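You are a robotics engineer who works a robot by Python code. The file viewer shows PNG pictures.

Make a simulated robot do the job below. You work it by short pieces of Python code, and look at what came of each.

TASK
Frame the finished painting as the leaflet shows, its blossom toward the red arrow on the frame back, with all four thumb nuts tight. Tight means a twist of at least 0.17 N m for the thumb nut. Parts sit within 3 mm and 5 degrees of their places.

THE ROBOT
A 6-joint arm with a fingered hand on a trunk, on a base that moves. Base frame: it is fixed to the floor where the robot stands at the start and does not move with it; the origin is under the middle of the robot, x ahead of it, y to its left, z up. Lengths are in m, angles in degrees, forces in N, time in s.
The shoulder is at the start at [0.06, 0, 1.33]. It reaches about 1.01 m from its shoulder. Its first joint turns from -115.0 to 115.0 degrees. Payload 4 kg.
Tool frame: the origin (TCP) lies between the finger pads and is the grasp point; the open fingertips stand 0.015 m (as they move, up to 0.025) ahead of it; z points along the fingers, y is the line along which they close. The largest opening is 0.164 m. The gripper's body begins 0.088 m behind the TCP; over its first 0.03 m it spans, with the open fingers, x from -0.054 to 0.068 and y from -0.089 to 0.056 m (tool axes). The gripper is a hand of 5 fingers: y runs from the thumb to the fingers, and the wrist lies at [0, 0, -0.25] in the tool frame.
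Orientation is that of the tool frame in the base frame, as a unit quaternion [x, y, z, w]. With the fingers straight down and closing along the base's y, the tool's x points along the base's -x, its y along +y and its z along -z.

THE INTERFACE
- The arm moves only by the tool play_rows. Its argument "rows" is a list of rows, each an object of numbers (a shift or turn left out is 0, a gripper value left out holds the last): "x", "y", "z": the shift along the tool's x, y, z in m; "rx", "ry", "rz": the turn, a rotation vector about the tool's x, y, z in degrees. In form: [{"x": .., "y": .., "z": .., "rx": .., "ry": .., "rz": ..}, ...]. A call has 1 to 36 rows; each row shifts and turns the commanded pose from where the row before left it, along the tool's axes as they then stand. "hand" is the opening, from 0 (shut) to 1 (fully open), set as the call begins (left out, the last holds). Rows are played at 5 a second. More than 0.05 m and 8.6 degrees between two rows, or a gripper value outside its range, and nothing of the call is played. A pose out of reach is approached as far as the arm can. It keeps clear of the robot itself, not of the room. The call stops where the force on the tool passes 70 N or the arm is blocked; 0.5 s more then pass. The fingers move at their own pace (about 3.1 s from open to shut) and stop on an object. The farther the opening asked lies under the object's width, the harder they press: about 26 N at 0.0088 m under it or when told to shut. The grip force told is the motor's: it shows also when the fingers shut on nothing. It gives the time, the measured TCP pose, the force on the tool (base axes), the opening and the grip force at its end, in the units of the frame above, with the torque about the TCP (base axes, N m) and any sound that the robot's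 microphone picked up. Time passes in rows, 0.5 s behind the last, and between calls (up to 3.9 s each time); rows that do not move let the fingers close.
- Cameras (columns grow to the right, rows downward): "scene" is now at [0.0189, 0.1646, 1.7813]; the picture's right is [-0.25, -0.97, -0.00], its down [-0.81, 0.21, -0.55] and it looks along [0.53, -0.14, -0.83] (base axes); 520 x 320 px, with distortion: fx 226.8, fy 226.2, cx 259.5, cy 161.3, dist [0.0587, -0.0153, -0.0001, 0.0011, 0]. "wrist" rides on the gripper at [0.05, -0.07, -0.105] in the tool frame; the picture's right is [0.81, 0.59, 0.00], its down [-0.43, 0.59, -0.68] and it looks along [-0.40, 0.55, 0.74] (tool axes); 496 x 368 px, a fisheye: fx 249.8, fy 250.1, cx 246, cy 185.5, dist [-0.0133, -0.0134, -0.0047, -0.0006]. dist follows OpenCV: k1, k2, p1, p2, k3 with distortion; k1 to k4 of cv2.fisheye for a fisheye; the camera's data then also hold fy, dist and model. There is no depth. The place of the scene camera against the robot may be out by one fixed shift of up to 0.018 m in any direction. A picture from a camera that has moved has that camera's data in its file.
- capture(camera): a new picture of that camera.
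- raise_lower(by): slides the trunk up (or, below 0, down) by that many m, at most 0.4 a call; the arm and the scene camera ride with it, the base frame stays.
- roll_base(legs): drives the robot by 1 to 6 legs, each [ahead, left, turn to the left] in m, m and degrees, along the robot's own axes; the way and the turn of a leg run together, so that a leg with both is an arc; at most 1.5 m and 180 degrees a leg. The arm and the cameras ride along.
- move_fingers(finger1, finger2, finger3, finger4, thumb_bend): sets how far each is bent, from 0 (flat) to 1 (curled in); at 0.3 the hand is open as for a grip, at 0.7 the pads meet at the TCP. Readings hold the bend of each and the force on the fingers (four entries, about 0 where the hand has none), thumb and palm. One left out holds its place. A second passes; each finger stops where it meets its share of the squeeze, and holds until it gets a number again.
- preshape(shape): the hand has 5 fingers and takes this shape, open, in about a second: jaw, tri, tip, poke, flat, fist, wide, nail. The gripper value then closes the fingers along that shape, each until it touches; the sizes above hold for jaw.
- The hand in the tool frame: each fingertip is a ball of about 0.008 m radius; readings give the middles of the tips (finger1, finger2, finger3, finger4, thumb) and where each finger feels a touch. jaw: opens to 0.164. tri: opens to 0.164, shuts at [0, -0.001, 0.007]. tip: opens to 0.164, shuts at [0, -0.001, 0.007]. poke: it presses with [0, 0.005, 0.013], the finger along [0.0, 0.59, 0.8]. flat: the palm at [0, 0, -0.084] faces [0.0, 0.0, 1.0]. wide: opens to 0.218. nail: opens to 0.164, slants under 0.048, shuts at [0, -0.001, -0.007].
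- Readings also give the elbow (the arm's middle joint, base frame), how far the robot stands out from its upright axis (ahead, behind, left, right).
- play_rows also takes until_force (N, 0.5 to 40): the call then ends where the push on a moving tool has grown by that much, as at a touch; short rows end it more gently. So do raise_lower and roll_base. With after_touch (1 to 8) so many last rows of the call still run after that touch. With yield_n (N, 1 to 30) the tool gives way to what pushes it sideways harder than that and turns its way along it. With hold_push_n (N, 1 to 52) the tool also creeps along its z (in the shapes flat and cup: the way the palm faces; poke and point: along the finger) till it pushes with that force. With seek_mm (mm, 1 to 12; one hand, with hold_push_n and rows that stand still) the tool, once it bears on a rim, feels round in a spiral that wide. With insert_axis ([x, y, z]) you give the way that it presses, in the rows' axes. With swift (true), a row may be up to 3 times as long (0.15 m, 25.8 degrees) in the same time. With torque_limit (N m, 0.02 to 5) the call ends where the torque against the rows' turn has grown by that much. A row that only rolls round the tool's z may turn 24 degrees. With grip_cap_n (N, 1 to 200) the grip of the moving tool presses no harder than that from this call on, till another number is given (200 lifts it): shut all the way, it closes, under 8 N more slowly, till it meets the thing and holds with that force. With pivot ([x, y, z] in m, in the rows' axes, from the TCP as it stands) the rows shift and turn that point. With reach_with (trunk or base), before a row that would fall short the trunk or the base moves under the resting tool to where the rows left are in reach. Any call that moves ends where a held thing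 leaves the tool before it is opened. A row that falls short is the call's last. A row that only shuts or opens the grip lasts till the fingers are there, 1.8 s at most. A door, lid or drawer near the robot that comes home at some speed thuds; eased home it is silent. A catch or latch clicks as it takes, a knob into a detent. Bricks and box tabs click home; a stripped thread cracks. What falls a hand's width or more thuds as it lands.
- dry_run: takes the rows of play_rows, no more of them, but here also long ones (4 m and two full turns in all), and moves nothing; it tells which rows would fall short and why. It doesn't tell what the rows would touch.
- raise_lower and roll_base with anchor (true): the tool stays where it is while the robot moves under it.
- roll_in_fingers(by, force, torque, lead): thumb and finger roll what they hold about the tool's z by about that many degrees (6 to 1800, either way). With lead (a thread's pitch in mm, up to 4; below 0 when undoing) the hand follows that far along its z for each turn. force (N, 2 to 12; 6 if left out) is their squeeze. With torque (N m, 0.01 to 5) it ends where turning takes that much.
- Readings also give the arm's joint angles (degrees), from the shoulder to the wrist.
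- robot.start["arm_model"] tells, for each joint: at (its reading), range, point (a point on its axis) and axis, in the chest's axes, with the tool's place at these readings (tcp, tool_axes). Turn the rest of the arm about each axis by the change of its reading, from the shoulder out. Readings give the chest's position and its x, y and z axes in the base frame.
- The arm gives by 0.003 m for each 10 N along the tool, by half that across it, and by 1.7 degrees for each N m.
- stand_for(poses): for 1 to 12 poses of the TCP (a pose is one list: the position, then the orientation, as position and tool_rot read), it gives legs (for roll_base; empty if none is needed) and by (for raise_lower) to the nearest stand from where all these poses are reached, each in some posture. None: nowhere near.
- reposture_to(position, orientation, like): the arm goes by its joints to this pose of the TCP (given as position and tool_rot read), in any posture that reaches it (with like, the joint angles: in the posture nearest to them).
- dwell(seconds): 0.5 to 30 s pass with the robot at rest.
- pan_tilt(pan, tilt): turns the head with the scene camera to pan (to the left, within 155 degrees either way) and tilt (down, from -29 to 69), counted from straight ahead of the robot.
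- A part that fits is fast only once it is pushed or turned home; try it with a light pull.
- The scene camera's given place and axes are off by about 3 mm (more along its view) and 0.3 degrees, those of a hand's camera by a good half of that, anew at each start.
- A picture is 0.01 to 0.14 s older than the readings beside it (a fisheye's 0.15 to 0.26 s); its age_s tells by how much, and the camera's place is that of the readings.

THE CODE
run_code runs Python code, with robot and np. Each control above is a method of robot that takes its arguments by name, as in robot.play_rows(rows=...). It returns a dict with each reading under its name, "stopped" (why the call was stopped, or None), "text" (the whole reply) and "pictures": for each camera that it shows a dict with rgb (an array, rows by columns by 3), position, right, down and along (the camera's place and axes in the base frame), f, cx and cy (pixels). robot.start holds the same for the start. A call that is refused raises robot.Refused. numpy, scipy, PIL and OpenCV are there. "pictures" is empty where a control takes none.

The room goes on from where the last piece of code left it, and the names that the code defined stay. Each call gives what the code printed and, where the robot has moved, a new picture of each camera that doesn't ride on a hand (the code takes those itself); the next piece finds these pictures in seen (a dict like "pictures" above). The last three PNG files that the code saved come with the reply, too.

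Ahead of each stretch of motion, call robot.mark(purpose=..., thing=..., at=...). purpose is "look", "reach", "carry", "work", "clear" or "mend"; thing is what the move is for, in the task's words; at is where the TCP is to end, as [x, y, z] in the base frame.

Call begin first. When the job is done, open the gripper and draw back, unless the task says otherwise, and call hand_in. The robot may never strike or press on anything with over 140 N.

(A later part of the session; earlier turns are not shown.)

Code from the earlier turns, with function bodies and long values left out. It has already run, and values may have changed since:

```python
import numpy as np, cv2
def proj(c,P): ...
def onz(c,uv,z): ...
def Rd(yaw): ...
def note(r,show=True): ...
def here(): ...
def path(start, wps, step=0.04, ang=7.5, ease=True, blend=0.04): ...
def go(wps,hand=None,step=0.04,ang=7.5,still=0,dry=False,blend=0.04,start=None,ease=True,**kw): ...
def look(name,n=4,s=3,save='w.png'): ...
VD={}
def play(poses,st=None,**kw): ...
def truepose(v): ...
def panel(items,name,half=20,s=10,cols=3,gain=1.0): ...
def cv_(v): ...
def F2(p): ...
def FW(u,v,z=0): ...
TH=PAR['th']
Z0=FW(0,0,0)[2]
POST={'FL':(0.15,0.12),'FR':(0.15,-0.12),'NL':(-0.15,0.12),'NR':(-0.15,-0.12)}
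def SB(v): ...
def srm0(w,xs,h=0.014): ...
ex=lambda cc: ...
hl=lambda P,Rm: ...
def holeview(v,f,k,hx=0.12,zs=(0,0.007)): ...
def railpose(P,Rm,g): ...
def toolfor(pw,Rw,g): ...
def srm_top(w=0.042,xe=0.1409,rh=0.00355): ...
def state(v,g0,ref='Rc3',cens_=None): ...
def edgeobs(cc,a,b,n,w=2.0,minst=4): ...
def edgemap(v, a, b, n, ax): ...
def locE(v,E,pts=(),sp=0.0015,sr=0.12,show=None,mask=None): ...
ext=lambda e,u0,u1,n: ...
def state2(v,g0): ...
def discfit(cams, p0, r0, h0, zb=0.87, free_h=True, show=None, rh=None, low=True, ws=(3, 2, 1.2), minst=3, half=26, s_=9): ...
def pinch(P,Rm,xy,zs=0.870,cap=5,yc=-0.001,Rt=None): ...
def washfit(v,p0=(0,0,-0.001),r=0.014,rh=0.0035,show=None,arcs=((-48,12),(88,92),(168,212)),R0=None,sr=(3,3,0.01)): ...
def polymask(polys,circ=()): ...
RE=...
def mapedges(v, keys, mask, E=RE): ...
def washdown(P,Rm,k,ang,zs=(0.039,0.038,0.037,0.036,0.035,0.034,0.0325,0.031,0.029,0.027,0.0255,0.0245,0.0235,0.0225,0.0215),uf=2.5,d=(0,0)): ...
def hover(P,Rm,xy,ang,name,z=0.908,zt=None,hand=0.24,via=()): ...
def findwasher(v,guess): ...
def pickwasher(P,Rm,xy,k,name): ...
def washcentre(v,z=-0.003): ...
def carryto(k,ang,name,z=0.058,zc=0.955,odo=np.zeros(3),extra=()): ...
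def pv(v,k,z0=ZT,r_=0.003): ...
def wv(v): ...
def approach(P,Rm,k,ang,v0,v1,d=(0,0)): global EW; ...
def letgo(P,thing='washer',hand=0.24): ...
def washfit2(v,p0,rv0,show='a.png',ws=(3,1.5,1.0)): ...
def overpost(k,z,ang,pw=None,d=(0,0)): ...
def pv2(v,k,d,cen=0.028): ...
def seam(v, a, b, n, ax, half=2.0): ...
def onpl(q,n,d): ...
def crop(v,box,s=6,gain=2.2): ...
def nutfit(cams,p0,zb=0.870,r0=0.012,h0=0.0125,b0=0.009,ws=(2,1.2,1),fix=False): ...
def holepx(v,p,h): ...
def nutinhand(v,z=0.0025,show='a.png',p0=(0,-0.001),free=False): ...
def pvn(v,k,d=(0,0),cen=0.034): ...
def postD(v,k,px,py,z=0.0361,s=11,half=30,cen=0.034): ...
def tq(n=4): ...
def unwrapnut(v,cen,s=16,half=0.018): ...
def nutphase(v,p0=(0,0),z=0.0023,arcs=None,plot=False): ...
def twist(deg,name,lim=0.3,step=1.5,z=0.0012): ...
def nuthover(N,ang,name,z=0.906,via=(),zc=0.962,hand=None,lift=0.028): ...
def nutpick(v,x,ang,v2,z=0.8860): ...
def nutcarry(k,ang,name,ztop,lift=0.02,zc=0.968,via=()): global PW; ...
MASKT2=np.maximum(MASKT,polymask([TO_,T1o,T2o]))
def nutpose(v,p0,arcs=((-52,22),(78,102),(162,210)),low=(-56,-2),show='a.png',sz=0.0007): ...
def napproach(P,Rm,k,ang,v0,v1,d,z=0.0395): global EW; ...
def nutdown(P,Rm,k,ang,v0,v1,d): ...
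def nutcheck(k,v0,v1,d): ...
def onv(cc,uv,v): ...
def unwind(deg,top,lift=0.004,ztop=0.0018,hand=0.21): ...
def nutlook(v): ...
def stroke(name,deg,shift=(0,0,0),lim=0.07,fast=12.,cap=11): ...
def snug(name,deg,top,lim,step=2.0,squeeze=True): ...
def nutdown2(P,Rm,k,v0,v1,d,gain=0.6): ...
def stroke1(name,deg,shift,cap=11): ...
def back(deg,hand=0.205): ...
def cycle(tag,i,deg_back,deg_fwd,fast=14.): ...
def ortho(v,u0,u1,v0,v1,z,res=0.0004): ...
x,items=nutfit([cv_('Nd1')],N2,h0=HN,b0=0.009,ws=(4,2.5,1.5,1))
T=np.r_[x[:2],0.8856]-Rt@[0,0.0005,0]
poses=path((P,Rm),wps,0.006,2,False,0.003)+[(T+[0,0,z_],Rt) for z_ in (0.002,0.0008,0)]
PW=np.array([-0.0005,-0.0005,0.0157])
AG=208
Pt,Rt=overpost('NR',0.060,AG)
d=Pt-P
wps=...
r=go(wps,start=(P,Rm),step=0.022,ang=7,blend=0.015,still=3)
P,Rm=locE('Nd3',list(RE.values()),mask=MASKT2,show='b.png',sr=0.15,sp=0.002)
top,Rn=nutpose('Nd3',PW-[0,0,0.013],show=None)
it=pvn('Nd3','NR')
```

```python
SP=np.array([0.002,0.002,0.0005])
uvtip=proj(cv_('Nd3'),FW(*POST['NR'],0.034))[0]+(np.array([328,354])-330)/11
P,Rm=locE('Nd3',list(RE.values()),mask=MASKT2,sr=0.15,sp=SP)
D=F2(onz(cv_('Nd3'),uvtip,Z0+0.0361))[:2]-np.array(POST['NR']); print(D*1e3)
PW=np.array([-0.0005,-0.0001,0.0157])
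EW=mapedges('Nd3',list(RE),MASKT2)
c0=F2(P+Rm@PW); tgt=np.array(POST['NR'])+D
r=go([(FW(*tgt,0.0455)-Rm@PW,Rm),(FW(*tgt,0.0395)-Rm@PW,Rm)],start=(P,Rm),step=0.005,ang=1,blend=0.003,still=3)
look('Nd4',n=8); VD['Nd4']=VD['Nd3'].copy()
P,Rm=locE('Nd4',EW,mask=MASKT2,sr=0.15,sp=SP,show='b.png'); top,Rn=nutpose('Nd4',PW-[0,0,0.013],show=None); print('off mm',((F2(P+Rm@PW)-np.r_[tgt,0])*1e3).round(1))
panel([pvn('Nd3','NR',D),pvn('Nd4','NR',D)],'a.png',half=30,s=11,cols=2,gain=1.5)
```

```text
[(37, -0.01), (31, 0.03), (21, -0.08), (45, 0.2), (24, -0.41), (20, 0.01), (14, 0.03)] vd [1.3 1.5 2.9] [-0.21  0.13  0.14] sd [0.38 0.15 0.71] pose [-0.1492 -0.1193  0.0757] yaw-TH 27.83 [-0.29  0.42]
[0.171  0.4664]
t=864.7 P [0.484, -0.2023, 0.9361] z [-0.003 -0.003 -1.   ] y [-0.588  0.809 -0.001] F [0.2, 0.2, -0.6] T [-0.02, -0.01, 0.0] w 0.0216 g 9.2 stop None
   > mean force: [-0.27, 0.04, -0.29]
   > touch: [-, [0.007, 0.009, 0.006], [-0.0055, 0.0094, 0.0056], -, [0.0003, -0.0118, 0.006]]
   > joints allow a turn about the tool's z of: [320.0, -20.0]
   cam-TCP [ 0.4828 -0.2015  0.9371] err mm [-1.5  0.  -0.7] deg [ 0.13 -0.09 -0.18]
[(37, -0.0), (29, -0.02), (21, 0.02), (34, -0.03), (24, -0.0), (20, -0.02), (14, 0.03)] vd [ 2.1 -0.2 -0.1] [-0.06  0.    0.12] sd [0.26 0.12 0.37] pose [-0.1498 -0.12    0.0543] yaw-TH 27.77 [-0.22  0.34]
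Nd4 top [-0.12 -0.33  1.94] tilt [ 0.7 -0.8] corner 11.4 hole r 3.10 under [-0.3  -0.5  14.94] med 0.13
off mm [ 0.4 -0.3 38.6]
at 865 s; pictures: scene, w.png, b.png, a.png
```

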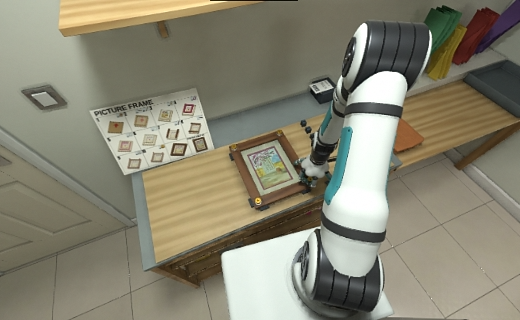

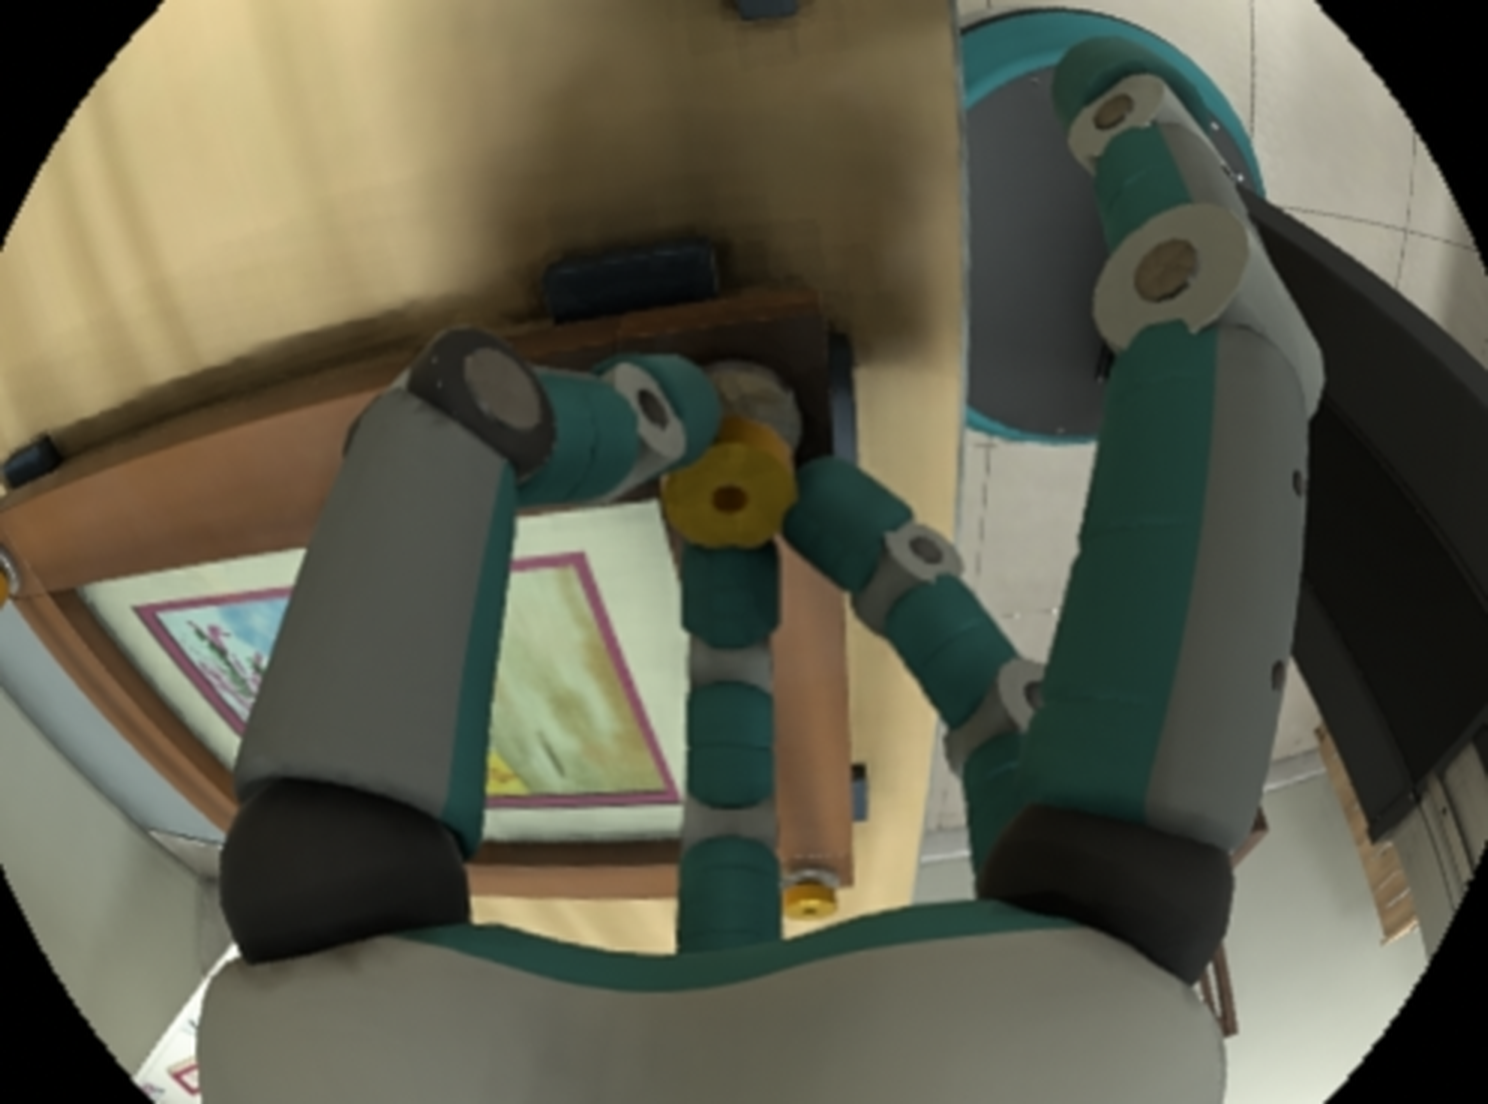

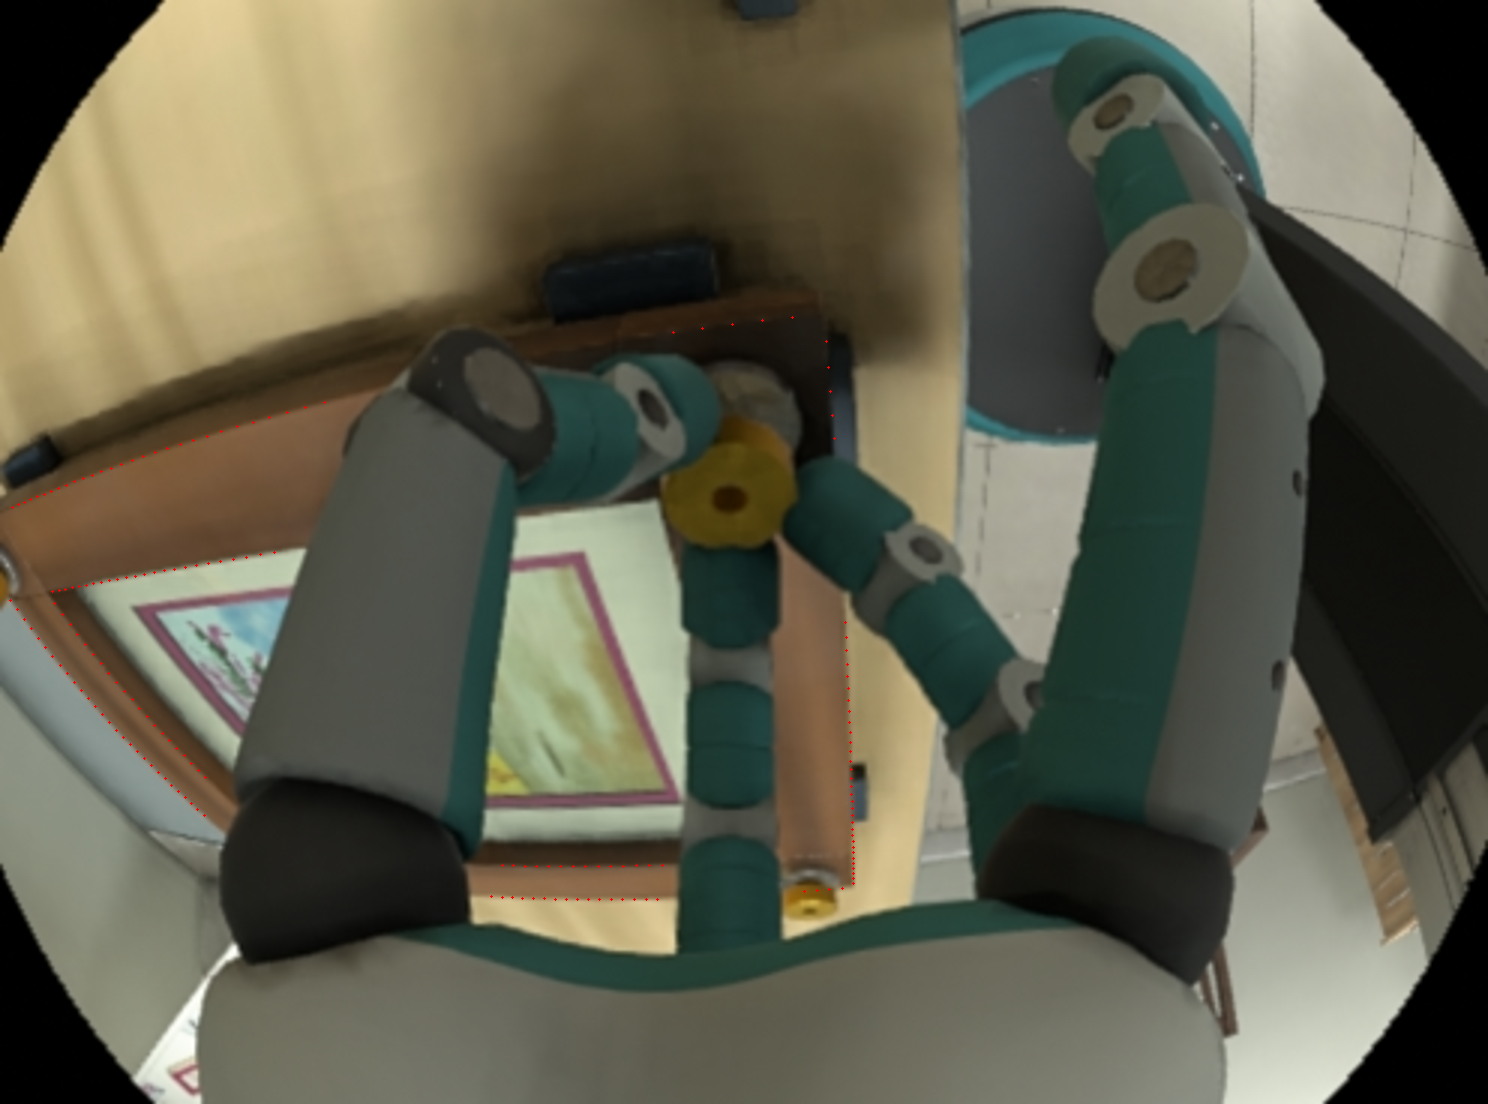

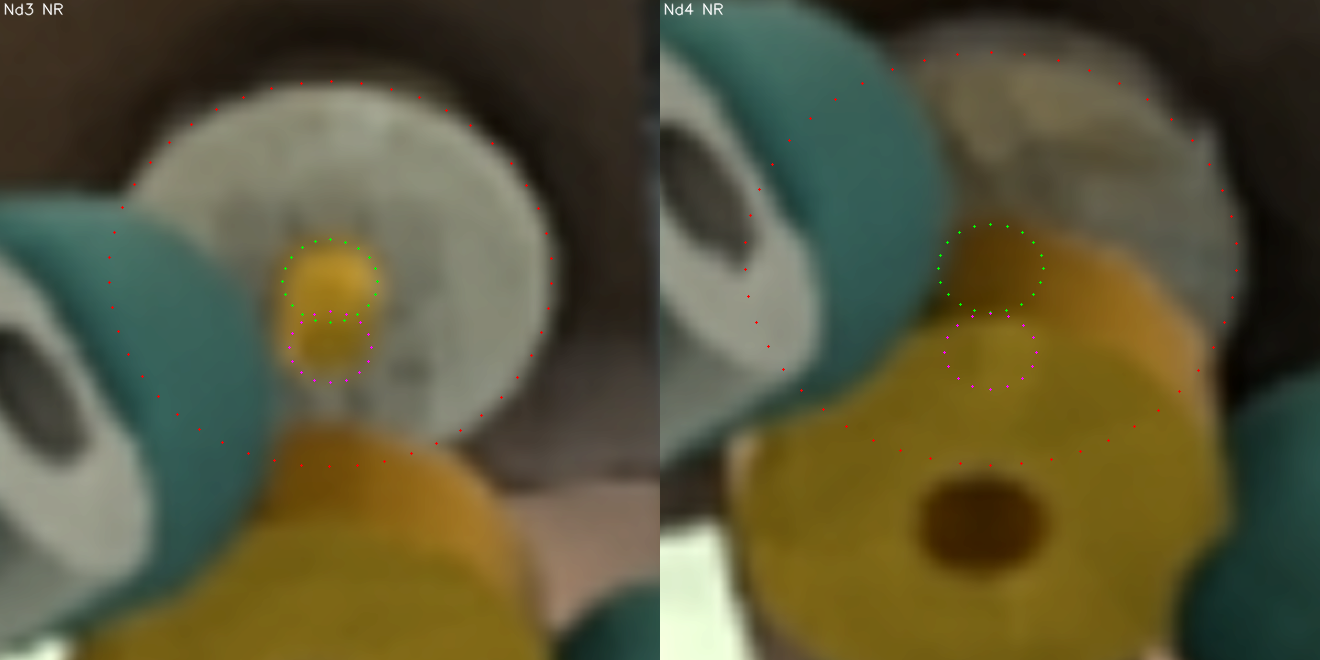

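```python
P,Rm,top=nutdown2(P,Rm,'NR','Nd4','Nd5',D)
```

```text
t=867.4 P [0.4842, -0.202, 0.9283] z [-0.003 -0.003 -1.   ] y [-0.588  0.809 -0.001] F [-0.5, -0.5, -1.7] T [0.03, -0.01, -0.05] w 0.0218 g 10.2 stop stopped in row 11: the force on the tool changed by as much as was asked; the commanded pose now lies on the row's line, as far along as the tool got
   > touch: [-, [0.0059, 0.0096, 0.006], [-0.0053, 0.0104, 0.0065], -, [-0.0005, -0.0132, 0.0059]]
   > joints allow a turn about the tool's z of: [320.0, -20.0]
   > stopped in row 11: the force on the tool changed by as much as was asked; the commanded pose now lies on the row's line, as far along as the tool got
   cam-TCP [ 0.4834 -0.2012  0.9283] yaw 35.89
[0.1, 5.5, 4.8, 0.0, 7.5, 0.0]
[(37, -0.01), (29, -0.02), (22, 0.02), (32, 0.01), (27, -0.04), (21, -0.06), (14, 0.13)] vd [0.8 0.1 0.9] [0.03 0.01 0.09] sd [0.29 0.12 0.48] pose [-0.1504 -0.1191  0.0467] yaw-TH 27.73 [-0.22  0.33]
Nd5 top [-0.25 -0.56  2.06] tilt [-0.9 -0.1] corner 13.9 hole r 3.12 under [-0.28 -0.37 15.06] med 0.14
top in frame mm [-0.1  0.  44.7]
at 867 s; pictures: scene, w.png, a.png
```

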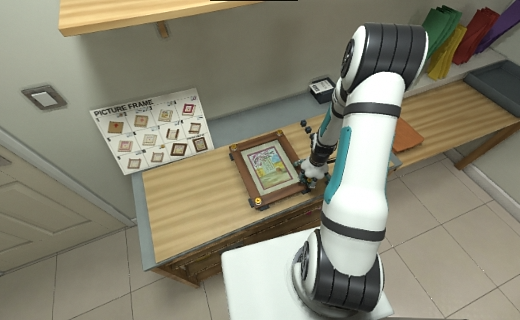

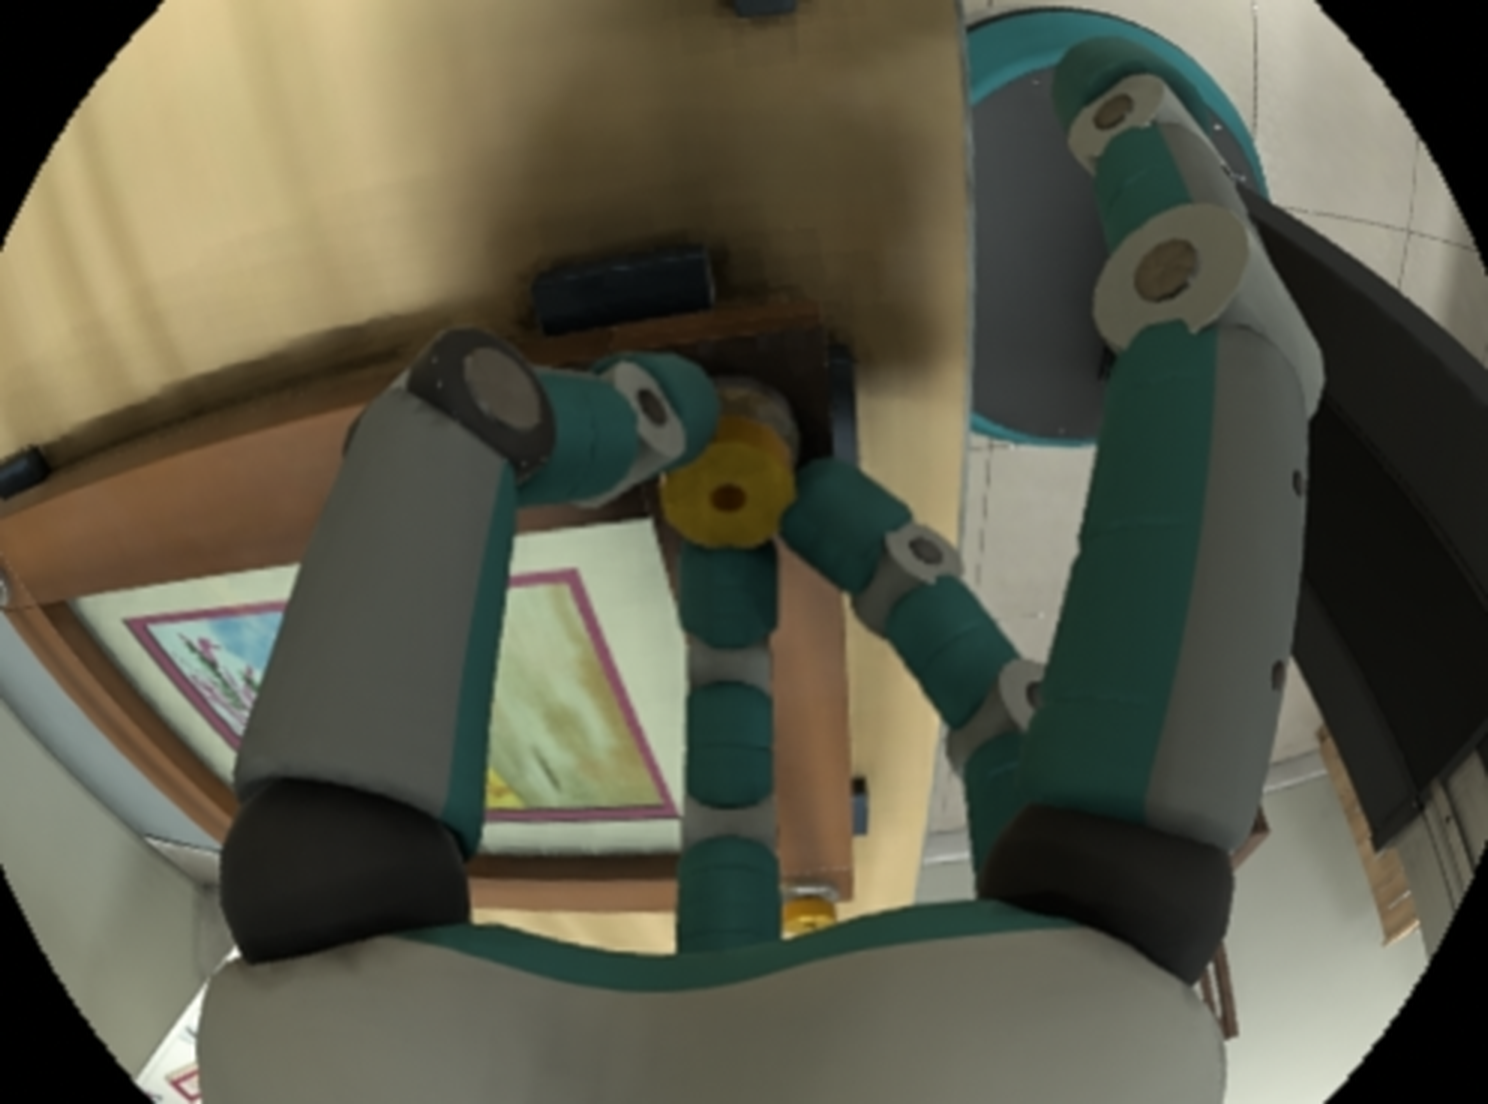

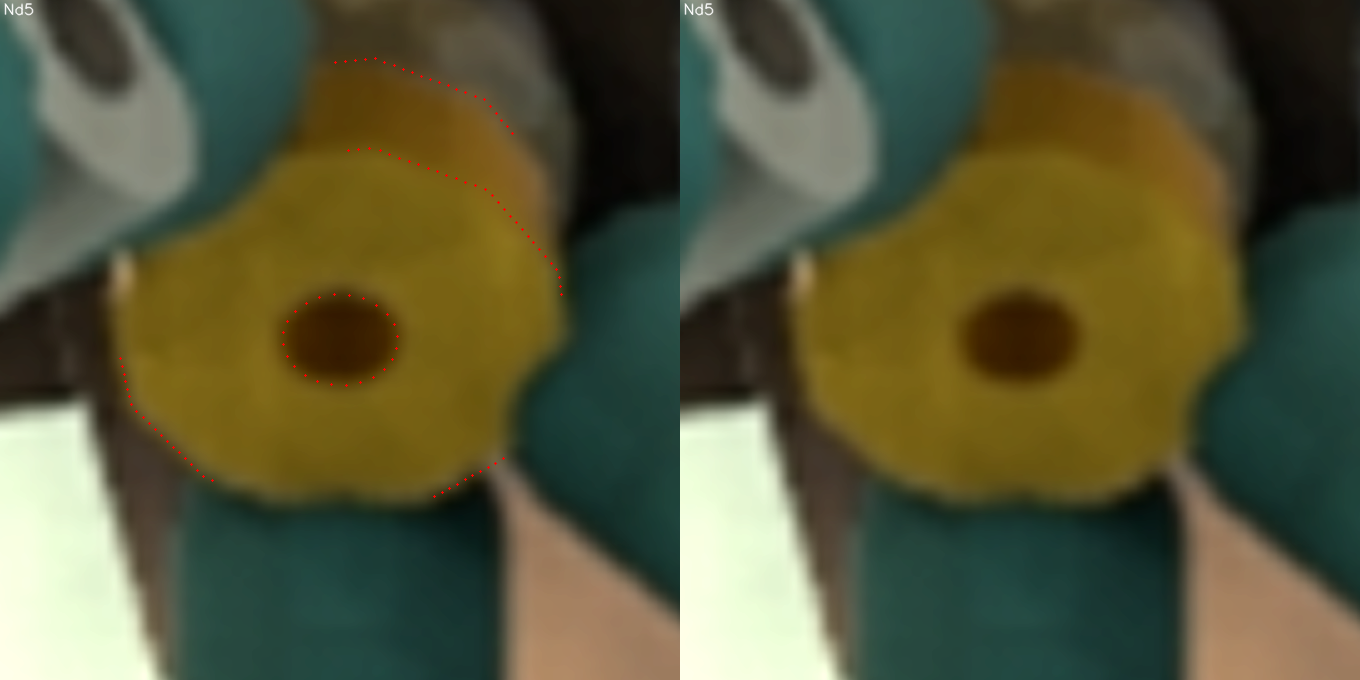

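```python
robot.mark(purpose='work',thing='thumb nut',at=[float(a) for a in FW(*POST['NR'],0.043)])
r=note(robot.play_rows(rows=[dict(rz=8.5,z=0.0012/36)]*36,torque_limit=0.07,grip_cap_n=11)); print(r['finger forces'],r['fingertips'])
TOT=306
if r['stopped'] is None:
    for i,(db,df) in enumerate([(316,320),(320,320),(320,320)]):
        r,top=cycle('Nds',i,db,df)
        if r is None or r['stopped']: break
        TOT+=df
print('total',TOT)
```

```text
t=875.1 P [0.4829, -0.2035, 0.9278] z [-0.004 -0.004 -1.   ] y [-1.    -0.001  0.004] F [-0.3, -0.1, -2.7] T [0.0, 0.01, 0.01] w 0.0217 g 11.3 stop None
   > touch: [-, [0.0066, 0.0093, 0.0064], [-0.0055, 0.01, 0.0058], -, [-0.0011, -0.0121, 0.0057]]
   > joints allow a turn about the tool's z of: [10.0, -330.0]
[0.0, 6.3, 5.7, 0.1, 7.9, 0.0] [[0.0884, -0.0296, 0.0054], [0.01, 0.0135, 0.0059], [-0.0094, 0.0144, 0.0061], [-0.0898, -0.0303, 0.0049], [0.0001, -0.0183, 0.006]]
back None [-0.2, 1.0, -0.5] [0.4835, -0.2017, 0.9295]
Nds0o top [-1.31  0.72  4.36] tilt [-0.  -1.9] corner 24.7 hole r 3.19 under [-1.76  0.73 17.35] med 0.16
t=881.2 P [0.4848, -0.2016, 0.9278] z [-0.005 -0.004 -1.   ] y [-0.721  0.693  0.001] F [-0.1, 0.4, -0.7] T [0.01, 0.01, -0.02] w 0.021 g 7.7 stop None
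   > mean force: [-0.29, 0.38, 0.53]
   > touch: [-, [0.0058, 0.0107, 0.0076], [-0.0048, 0.0083, 0.0069], -, [-0.0002, -0.0133, 0.006]]
   > joints allow a turn about the tool's z of: [330.0, -10.0]
[0.0, 1.8, 1.8, 0.0, 2.3, 0.0] [[0.113, -0.0364, -0.0112], [0.0101, 0.0155, 0.0076], [-0.0093, 0.0125, 0.0073], [-0.1109, -0.0357, -0.0093], [0.0002, -0.0187, 0.0051]]
t=887.0 P [0.484, -0.2021, 0.9267] z [-0.006  0.    -1.   ] y [-0.998  0.062  0.006] F [-1.1, -0.2, -2.8] T [0.02, -0.01, 0.04] w 0.0205 g 10.6 stop None
   > touch: [-, [0.0063, 0.0109, 0.0073], [-0.0054, 0.0101, 0.0059], -, [-0.0008, -0.0123, 0.0063]]
   > joints allow a turn about the tool's z of: [10.0, -330.0]
[0.1, 6.5, 5.0, 0.0, 7.7, 0.0] [[0.089, -0.0287, 0.0051], [0.0108, 0.0148, 0.0069], [-0.0109, 0.0143, 0.0064], [-0.0922, -0.0302, 0.0034], [-0.0003, -0.017, 0.0061]] turned 319.72114763270844
Nds0 top [-0.11  1.1   3.15] tilt [-1.4 -0.9] corner 23.1 hole r 3.18 under [-0.3   1.41 16.15] med 0.11
back None [0.2, 1.0, 0.0] [0.4841, -0.2019, 0.9271]
Nds1o top [ 0.11 -0.11  3.54] tilt [ 0.1 -1.5] corner 13.6 hole r 3.20 under [-0.23 -0.13 16.54] med 0.13
t=893.5 P [0.4831, -0.203, 0.9255] z [-0.006 -0.002 -1.   ] y [-0.721  0.693  0.002] F [-0.5, -0.3, 0.5] T [-0.01, -0.02, 0.0] w 0.0175 g 7.8 stop None
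   > mean force: [-0.12, -0.02, 0.76]
   > touch: [-, [0.0061, 0.0088, 0.0073], [-0.0053, 0.0102, 0.0079], -, [-0.0008, -0.0119, 0.0065]]
   > joints allow a turn about the tool's z of: [330.0, -10.0]
[0.0, 2.0, 2.5, 0.0, 3.5, 0.0] [[0.1122, -0.0355, -0.0115], [0.0102, 0.0136, 0.0068], [-0.0116, 0.0143, 0.0078], [-0.1118, -0.0358, -0.0117], [0.0, -0.0188, 0.0066]]
t=899.3 P [0.4836, -0.2015, 0.9252] z [-0.006 -0.003 -1.   ] y [-0.998  0.062  0.006] F [-0.8, -0.7, -0.5] T [0.0, 0.01, 0.01] w 0.0184 g 7.6 stop None
   > touch: [-, [0.0054, 0.0096, 0.0051], [-0.0059, 0.0095, 0.007], -, [-0.0004, -0.0113, 0.0069]]
   > joints allow a turn about the tool's z of: [10.0, -330.0]
[0.1, 5.0, 5.2, 0.0, 7.0, 0.0] [[0.0889, -0.0277, 0.0049], [0.0096, 0.0157, 0.0072], [-0.0101, 0.0143, 0.0073], [-0.089, -0.029, 0.0057], [0.0004, -0.0167, 0.007]] turned 319.720977017129
Nds1 top [-0.34  0.86  2.11] tilt [-1.2 -0.6] corner 11.9 hole r 3.15 under [-0.46  1.13 15.11] med 0.14
back None [0.6, 0.0, 0.2] [0.4834, -0.201, 0.9256]
Nds2o top [ 0.14 -0.2   2.35] tilt [ 0.6 -2.3] corner 27.2 hole r 3.18 under [-0.39 -0.34 15.34] med 0.13
t=906.5 P [0.4836, -0.201, 0.9253] z [-0.002 -0.001 -1.   ] y [-0.72   0.694  0.001] F [0.2, -0.3, 0.2] T [0.0, -0.01, -0.02] w 0.0208 g 7.7 stop None
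   > mean force: [0.18, -0.24, -0.06]
   > touch: [-, [0.0059, 0.0093, 0.0066], [-0.006, 0.0099, 0.0069], -, [-0.0009, -0.0135, 0.0053]]
   > joints allow a turn about the tool's z of: [330.0, -10.0]
[0.0, 3.6, 4.7, 0.0, 6.8, 0.0] [[0.0957, -0.0303, 0.0023], [0.0095, 0.0144, 0.0058], [-0.0093, 0.0131, 0.0072], [-0.0977, -0.0317, 0.0013], [-0.0003, -0.0176, 0.0062]]
t=912.3 P [0.4834, -0.2012, 0.9249] z [-0.    -0.003 -1.   ] y [-0.998  0.066 -0.   ] F [0.3, -0.8, 0.3] T [0.0, -0.02, 0.05] w 0.0212 g 8.0 stop None
   > touch: [-, [0.0048, 0.0102, 0.0061], [-0.0061, 0.01, 0.007], -, [0.0003, -0.0121, 0.0059]]
   > joints allow a turn about the tool's z of: [10.0, -330.0]
[0.0, 4.0, 4.2, 0.0, 5.4, 0.0] [[0.0881, -0.03, 0.0059], [0.0095, 0.0151, 0.0061], [-0.0098, 0.014, 0.0063], [-0.0995, -0.0318, 0.0006], [-0.0003, -0.0176, 0.0062]] turned 319.8612369585577
Nds2 top [-0.22  0.69  2.68] tilt [-1.4 -1. ] corner 26.1 hole r 3.18 under [-0.46  1.01 15.68] med 0.11
total 1266
at 912 s; pictures: scene, b.png, w.png, a.png
```

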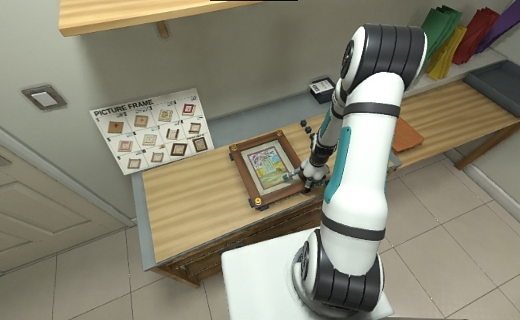

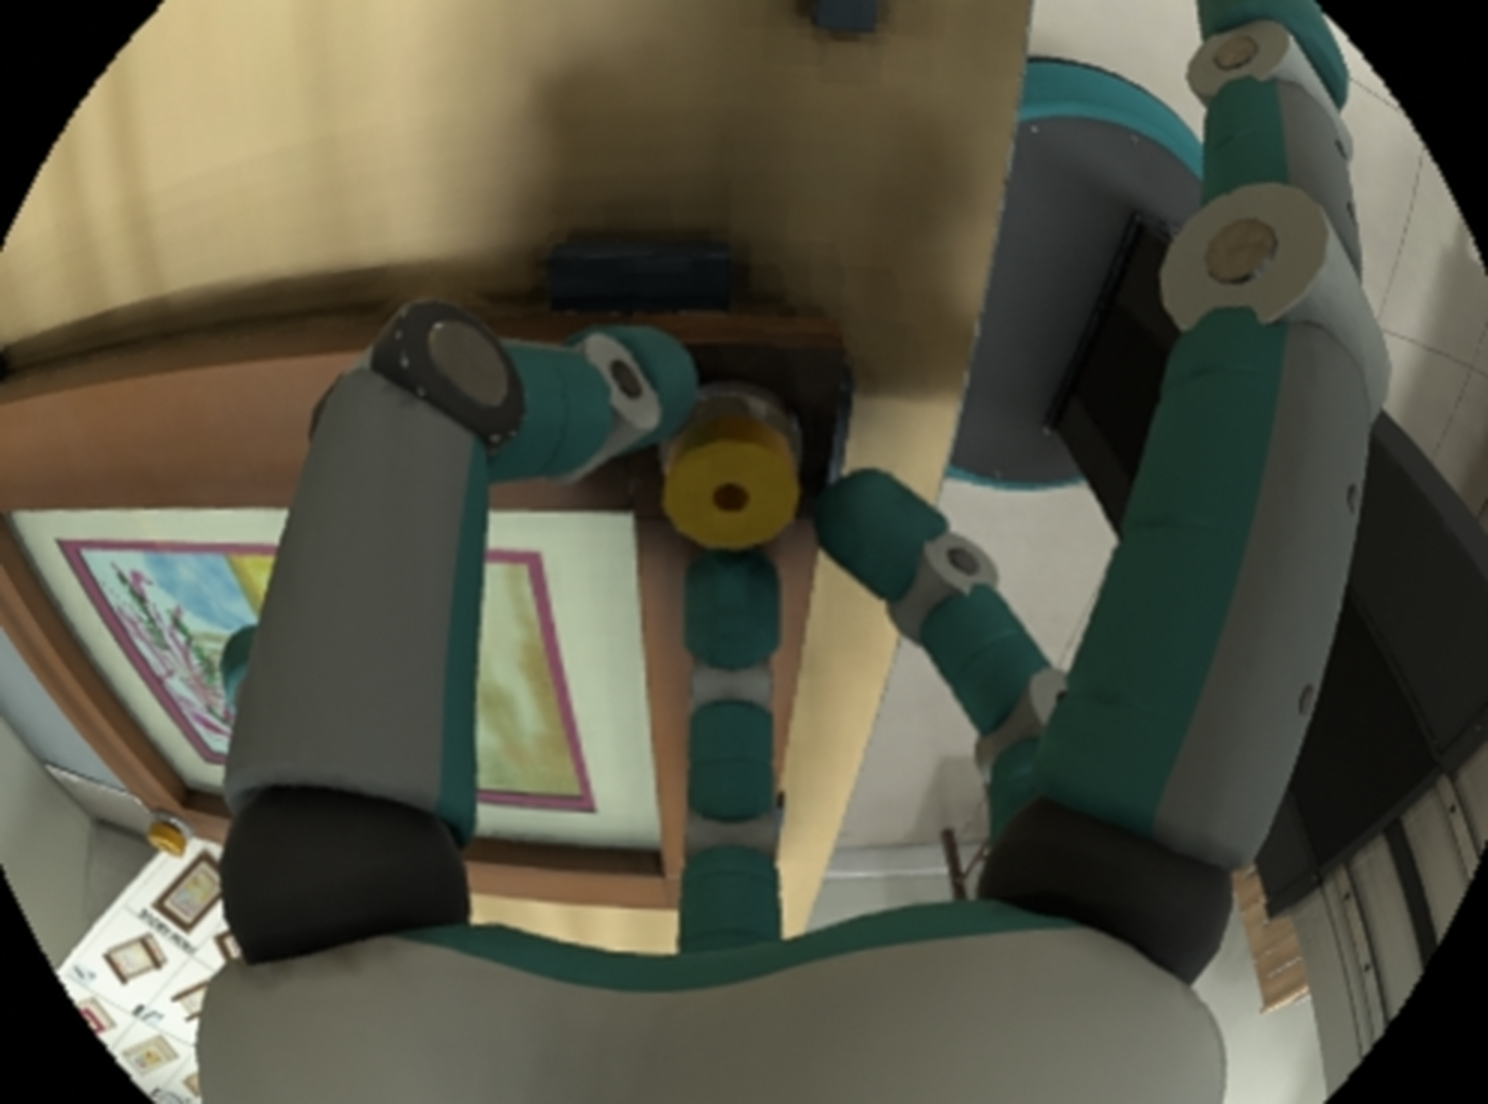

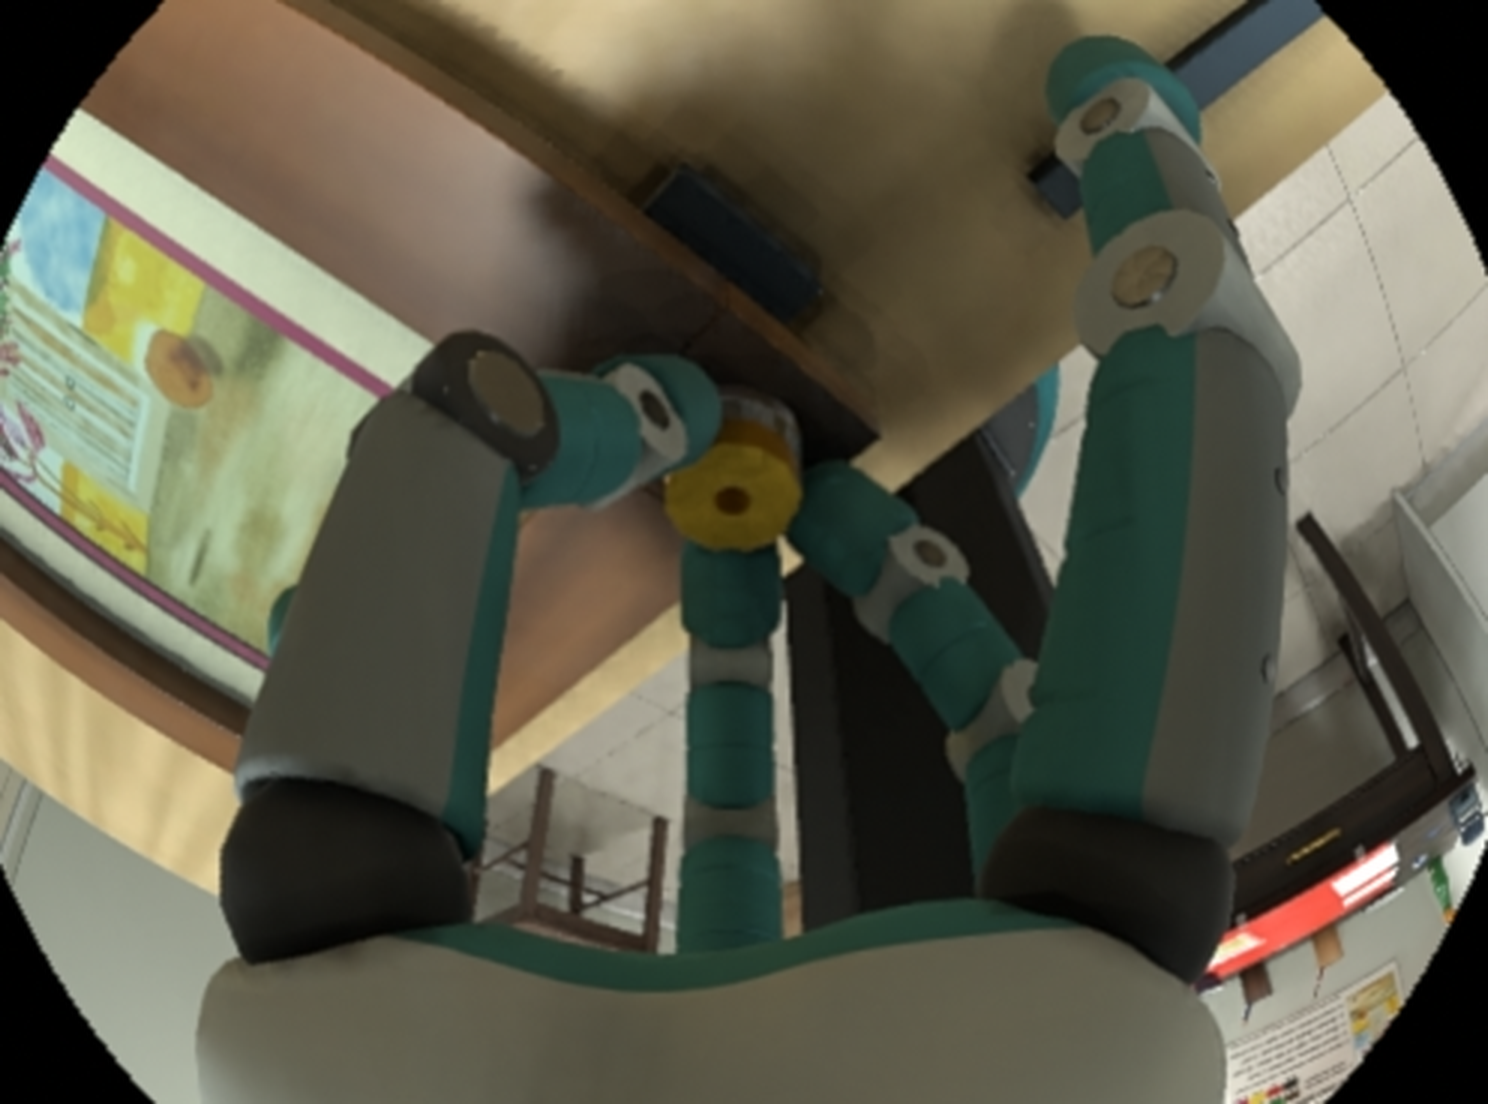

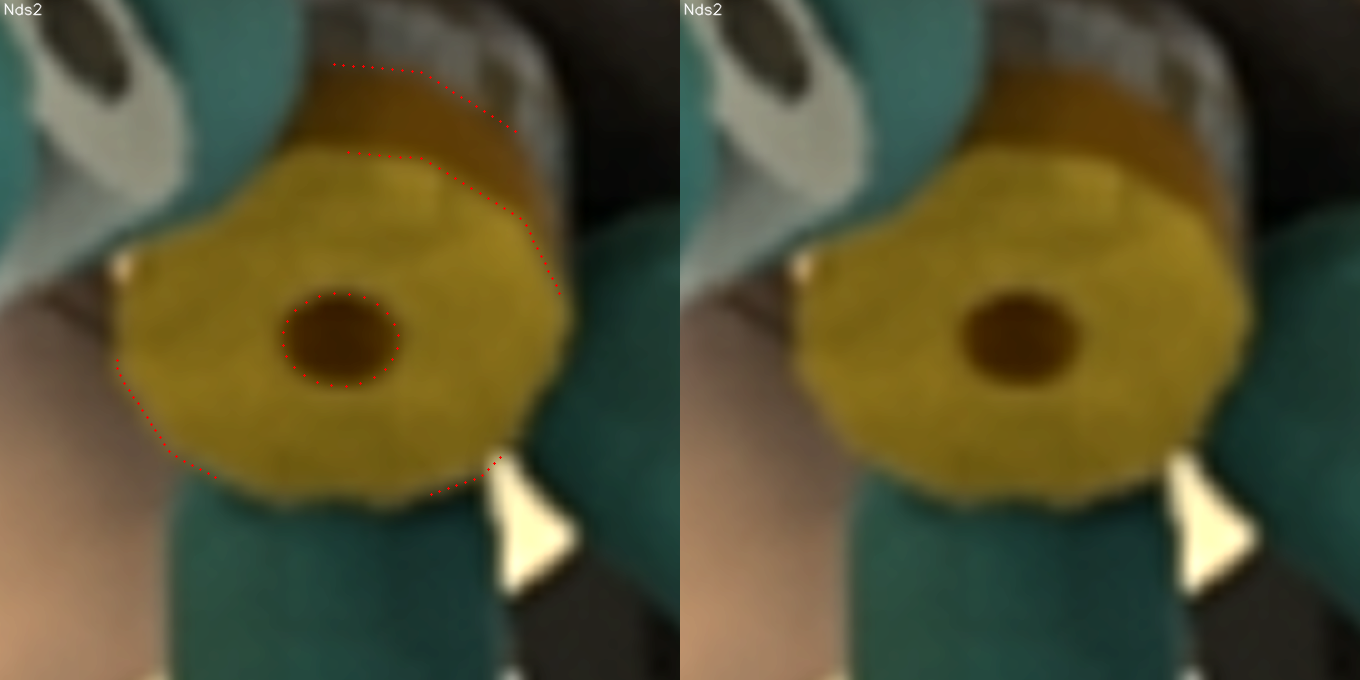

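```python
r,top=cycle('Nds',3,320,320,fast=10.)
```

```text
back None [0.2, -0.3, 0.2] [0.4839, -0.2016, 0.9261]
Nds3o top [ 0.68 -0.96  3.19] tilt [ 0.5 -1.4] corner 16.2 hole r 3.19 under [ 0.36 -1.08 16.18] med 0.15
t=918.6 P [0.4839, -0.2021, 0.9237] z [-0.    -0.004 -1.   ] y [-0.721  0.693 -0.003] F [-0.3, 0.3, 0.4] T [0.01, -0.01, -0.01] w 0.02 g 10.8 stop None
   > mean force: [-0.6, 0.44, 0.32]
   > touch: [-, [0.0074, 0.0093, 0.0065], [-0.0059, 0.0103, 0.0072], -, [-0.0004, -0.0121, 0.0059]]
   > joints allow a turn about the tool's z of: [330.0, -10.0]
[0.0, 3.1, 3.0, 0.1, 4.1, 0.0] [[0.1126, -0.0363, -0.0103], [0.0111, 0.0138, 0.0069], [-0.011, 0.0144, 0.007], [-0.1118, -0.0358, -0.0099], [0.0002, -0.018, 0.006]]
t=924.4 P [0.4842, -0.2024, 0.9232] z [-0.003 -0.006 -1.   ] y [-0.327 -0.945  0.006] F [0.8, -0.2, 0.6] T [0.01, -0.01, 0.05] w 0.02 g 11.2 stop stopped in row 26: the torque grew by the amount asked; the commanded pose is now the measured one
   > touch: [-, [0.0053, 0.0104, 0.0063], [-0.006, 0.01, 0.0061], -, [-0.0003, -0.012, 0.0059]]
   > joints allow a turn about the tool's z of: [90.0, -260.0]
   > stopped in row 26: the torque grew by the amount asked; the commanded pose is now the measured one
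[0.0, 6.9, 5.7, 0.0, 8.5, 0.0] [[0.0887, -0.0289, 0.005], [0.0103, 0.0143, 0.0069], [-0.0106, 0.014, 0.0058], [-0.0884, -0.0292, 0.0048], [0.0001, -0.0168, 0.0061]] turned 245.26939011486593
Nds3 top [-1.04  0.68  2.02] tilt [-0.4 -0.2] corner 5.3 hole r 3.25 under [-1.08  0.77 15.02] med 0.12
at 924 s; pictures: scene, b.png, w.png, a.png
```

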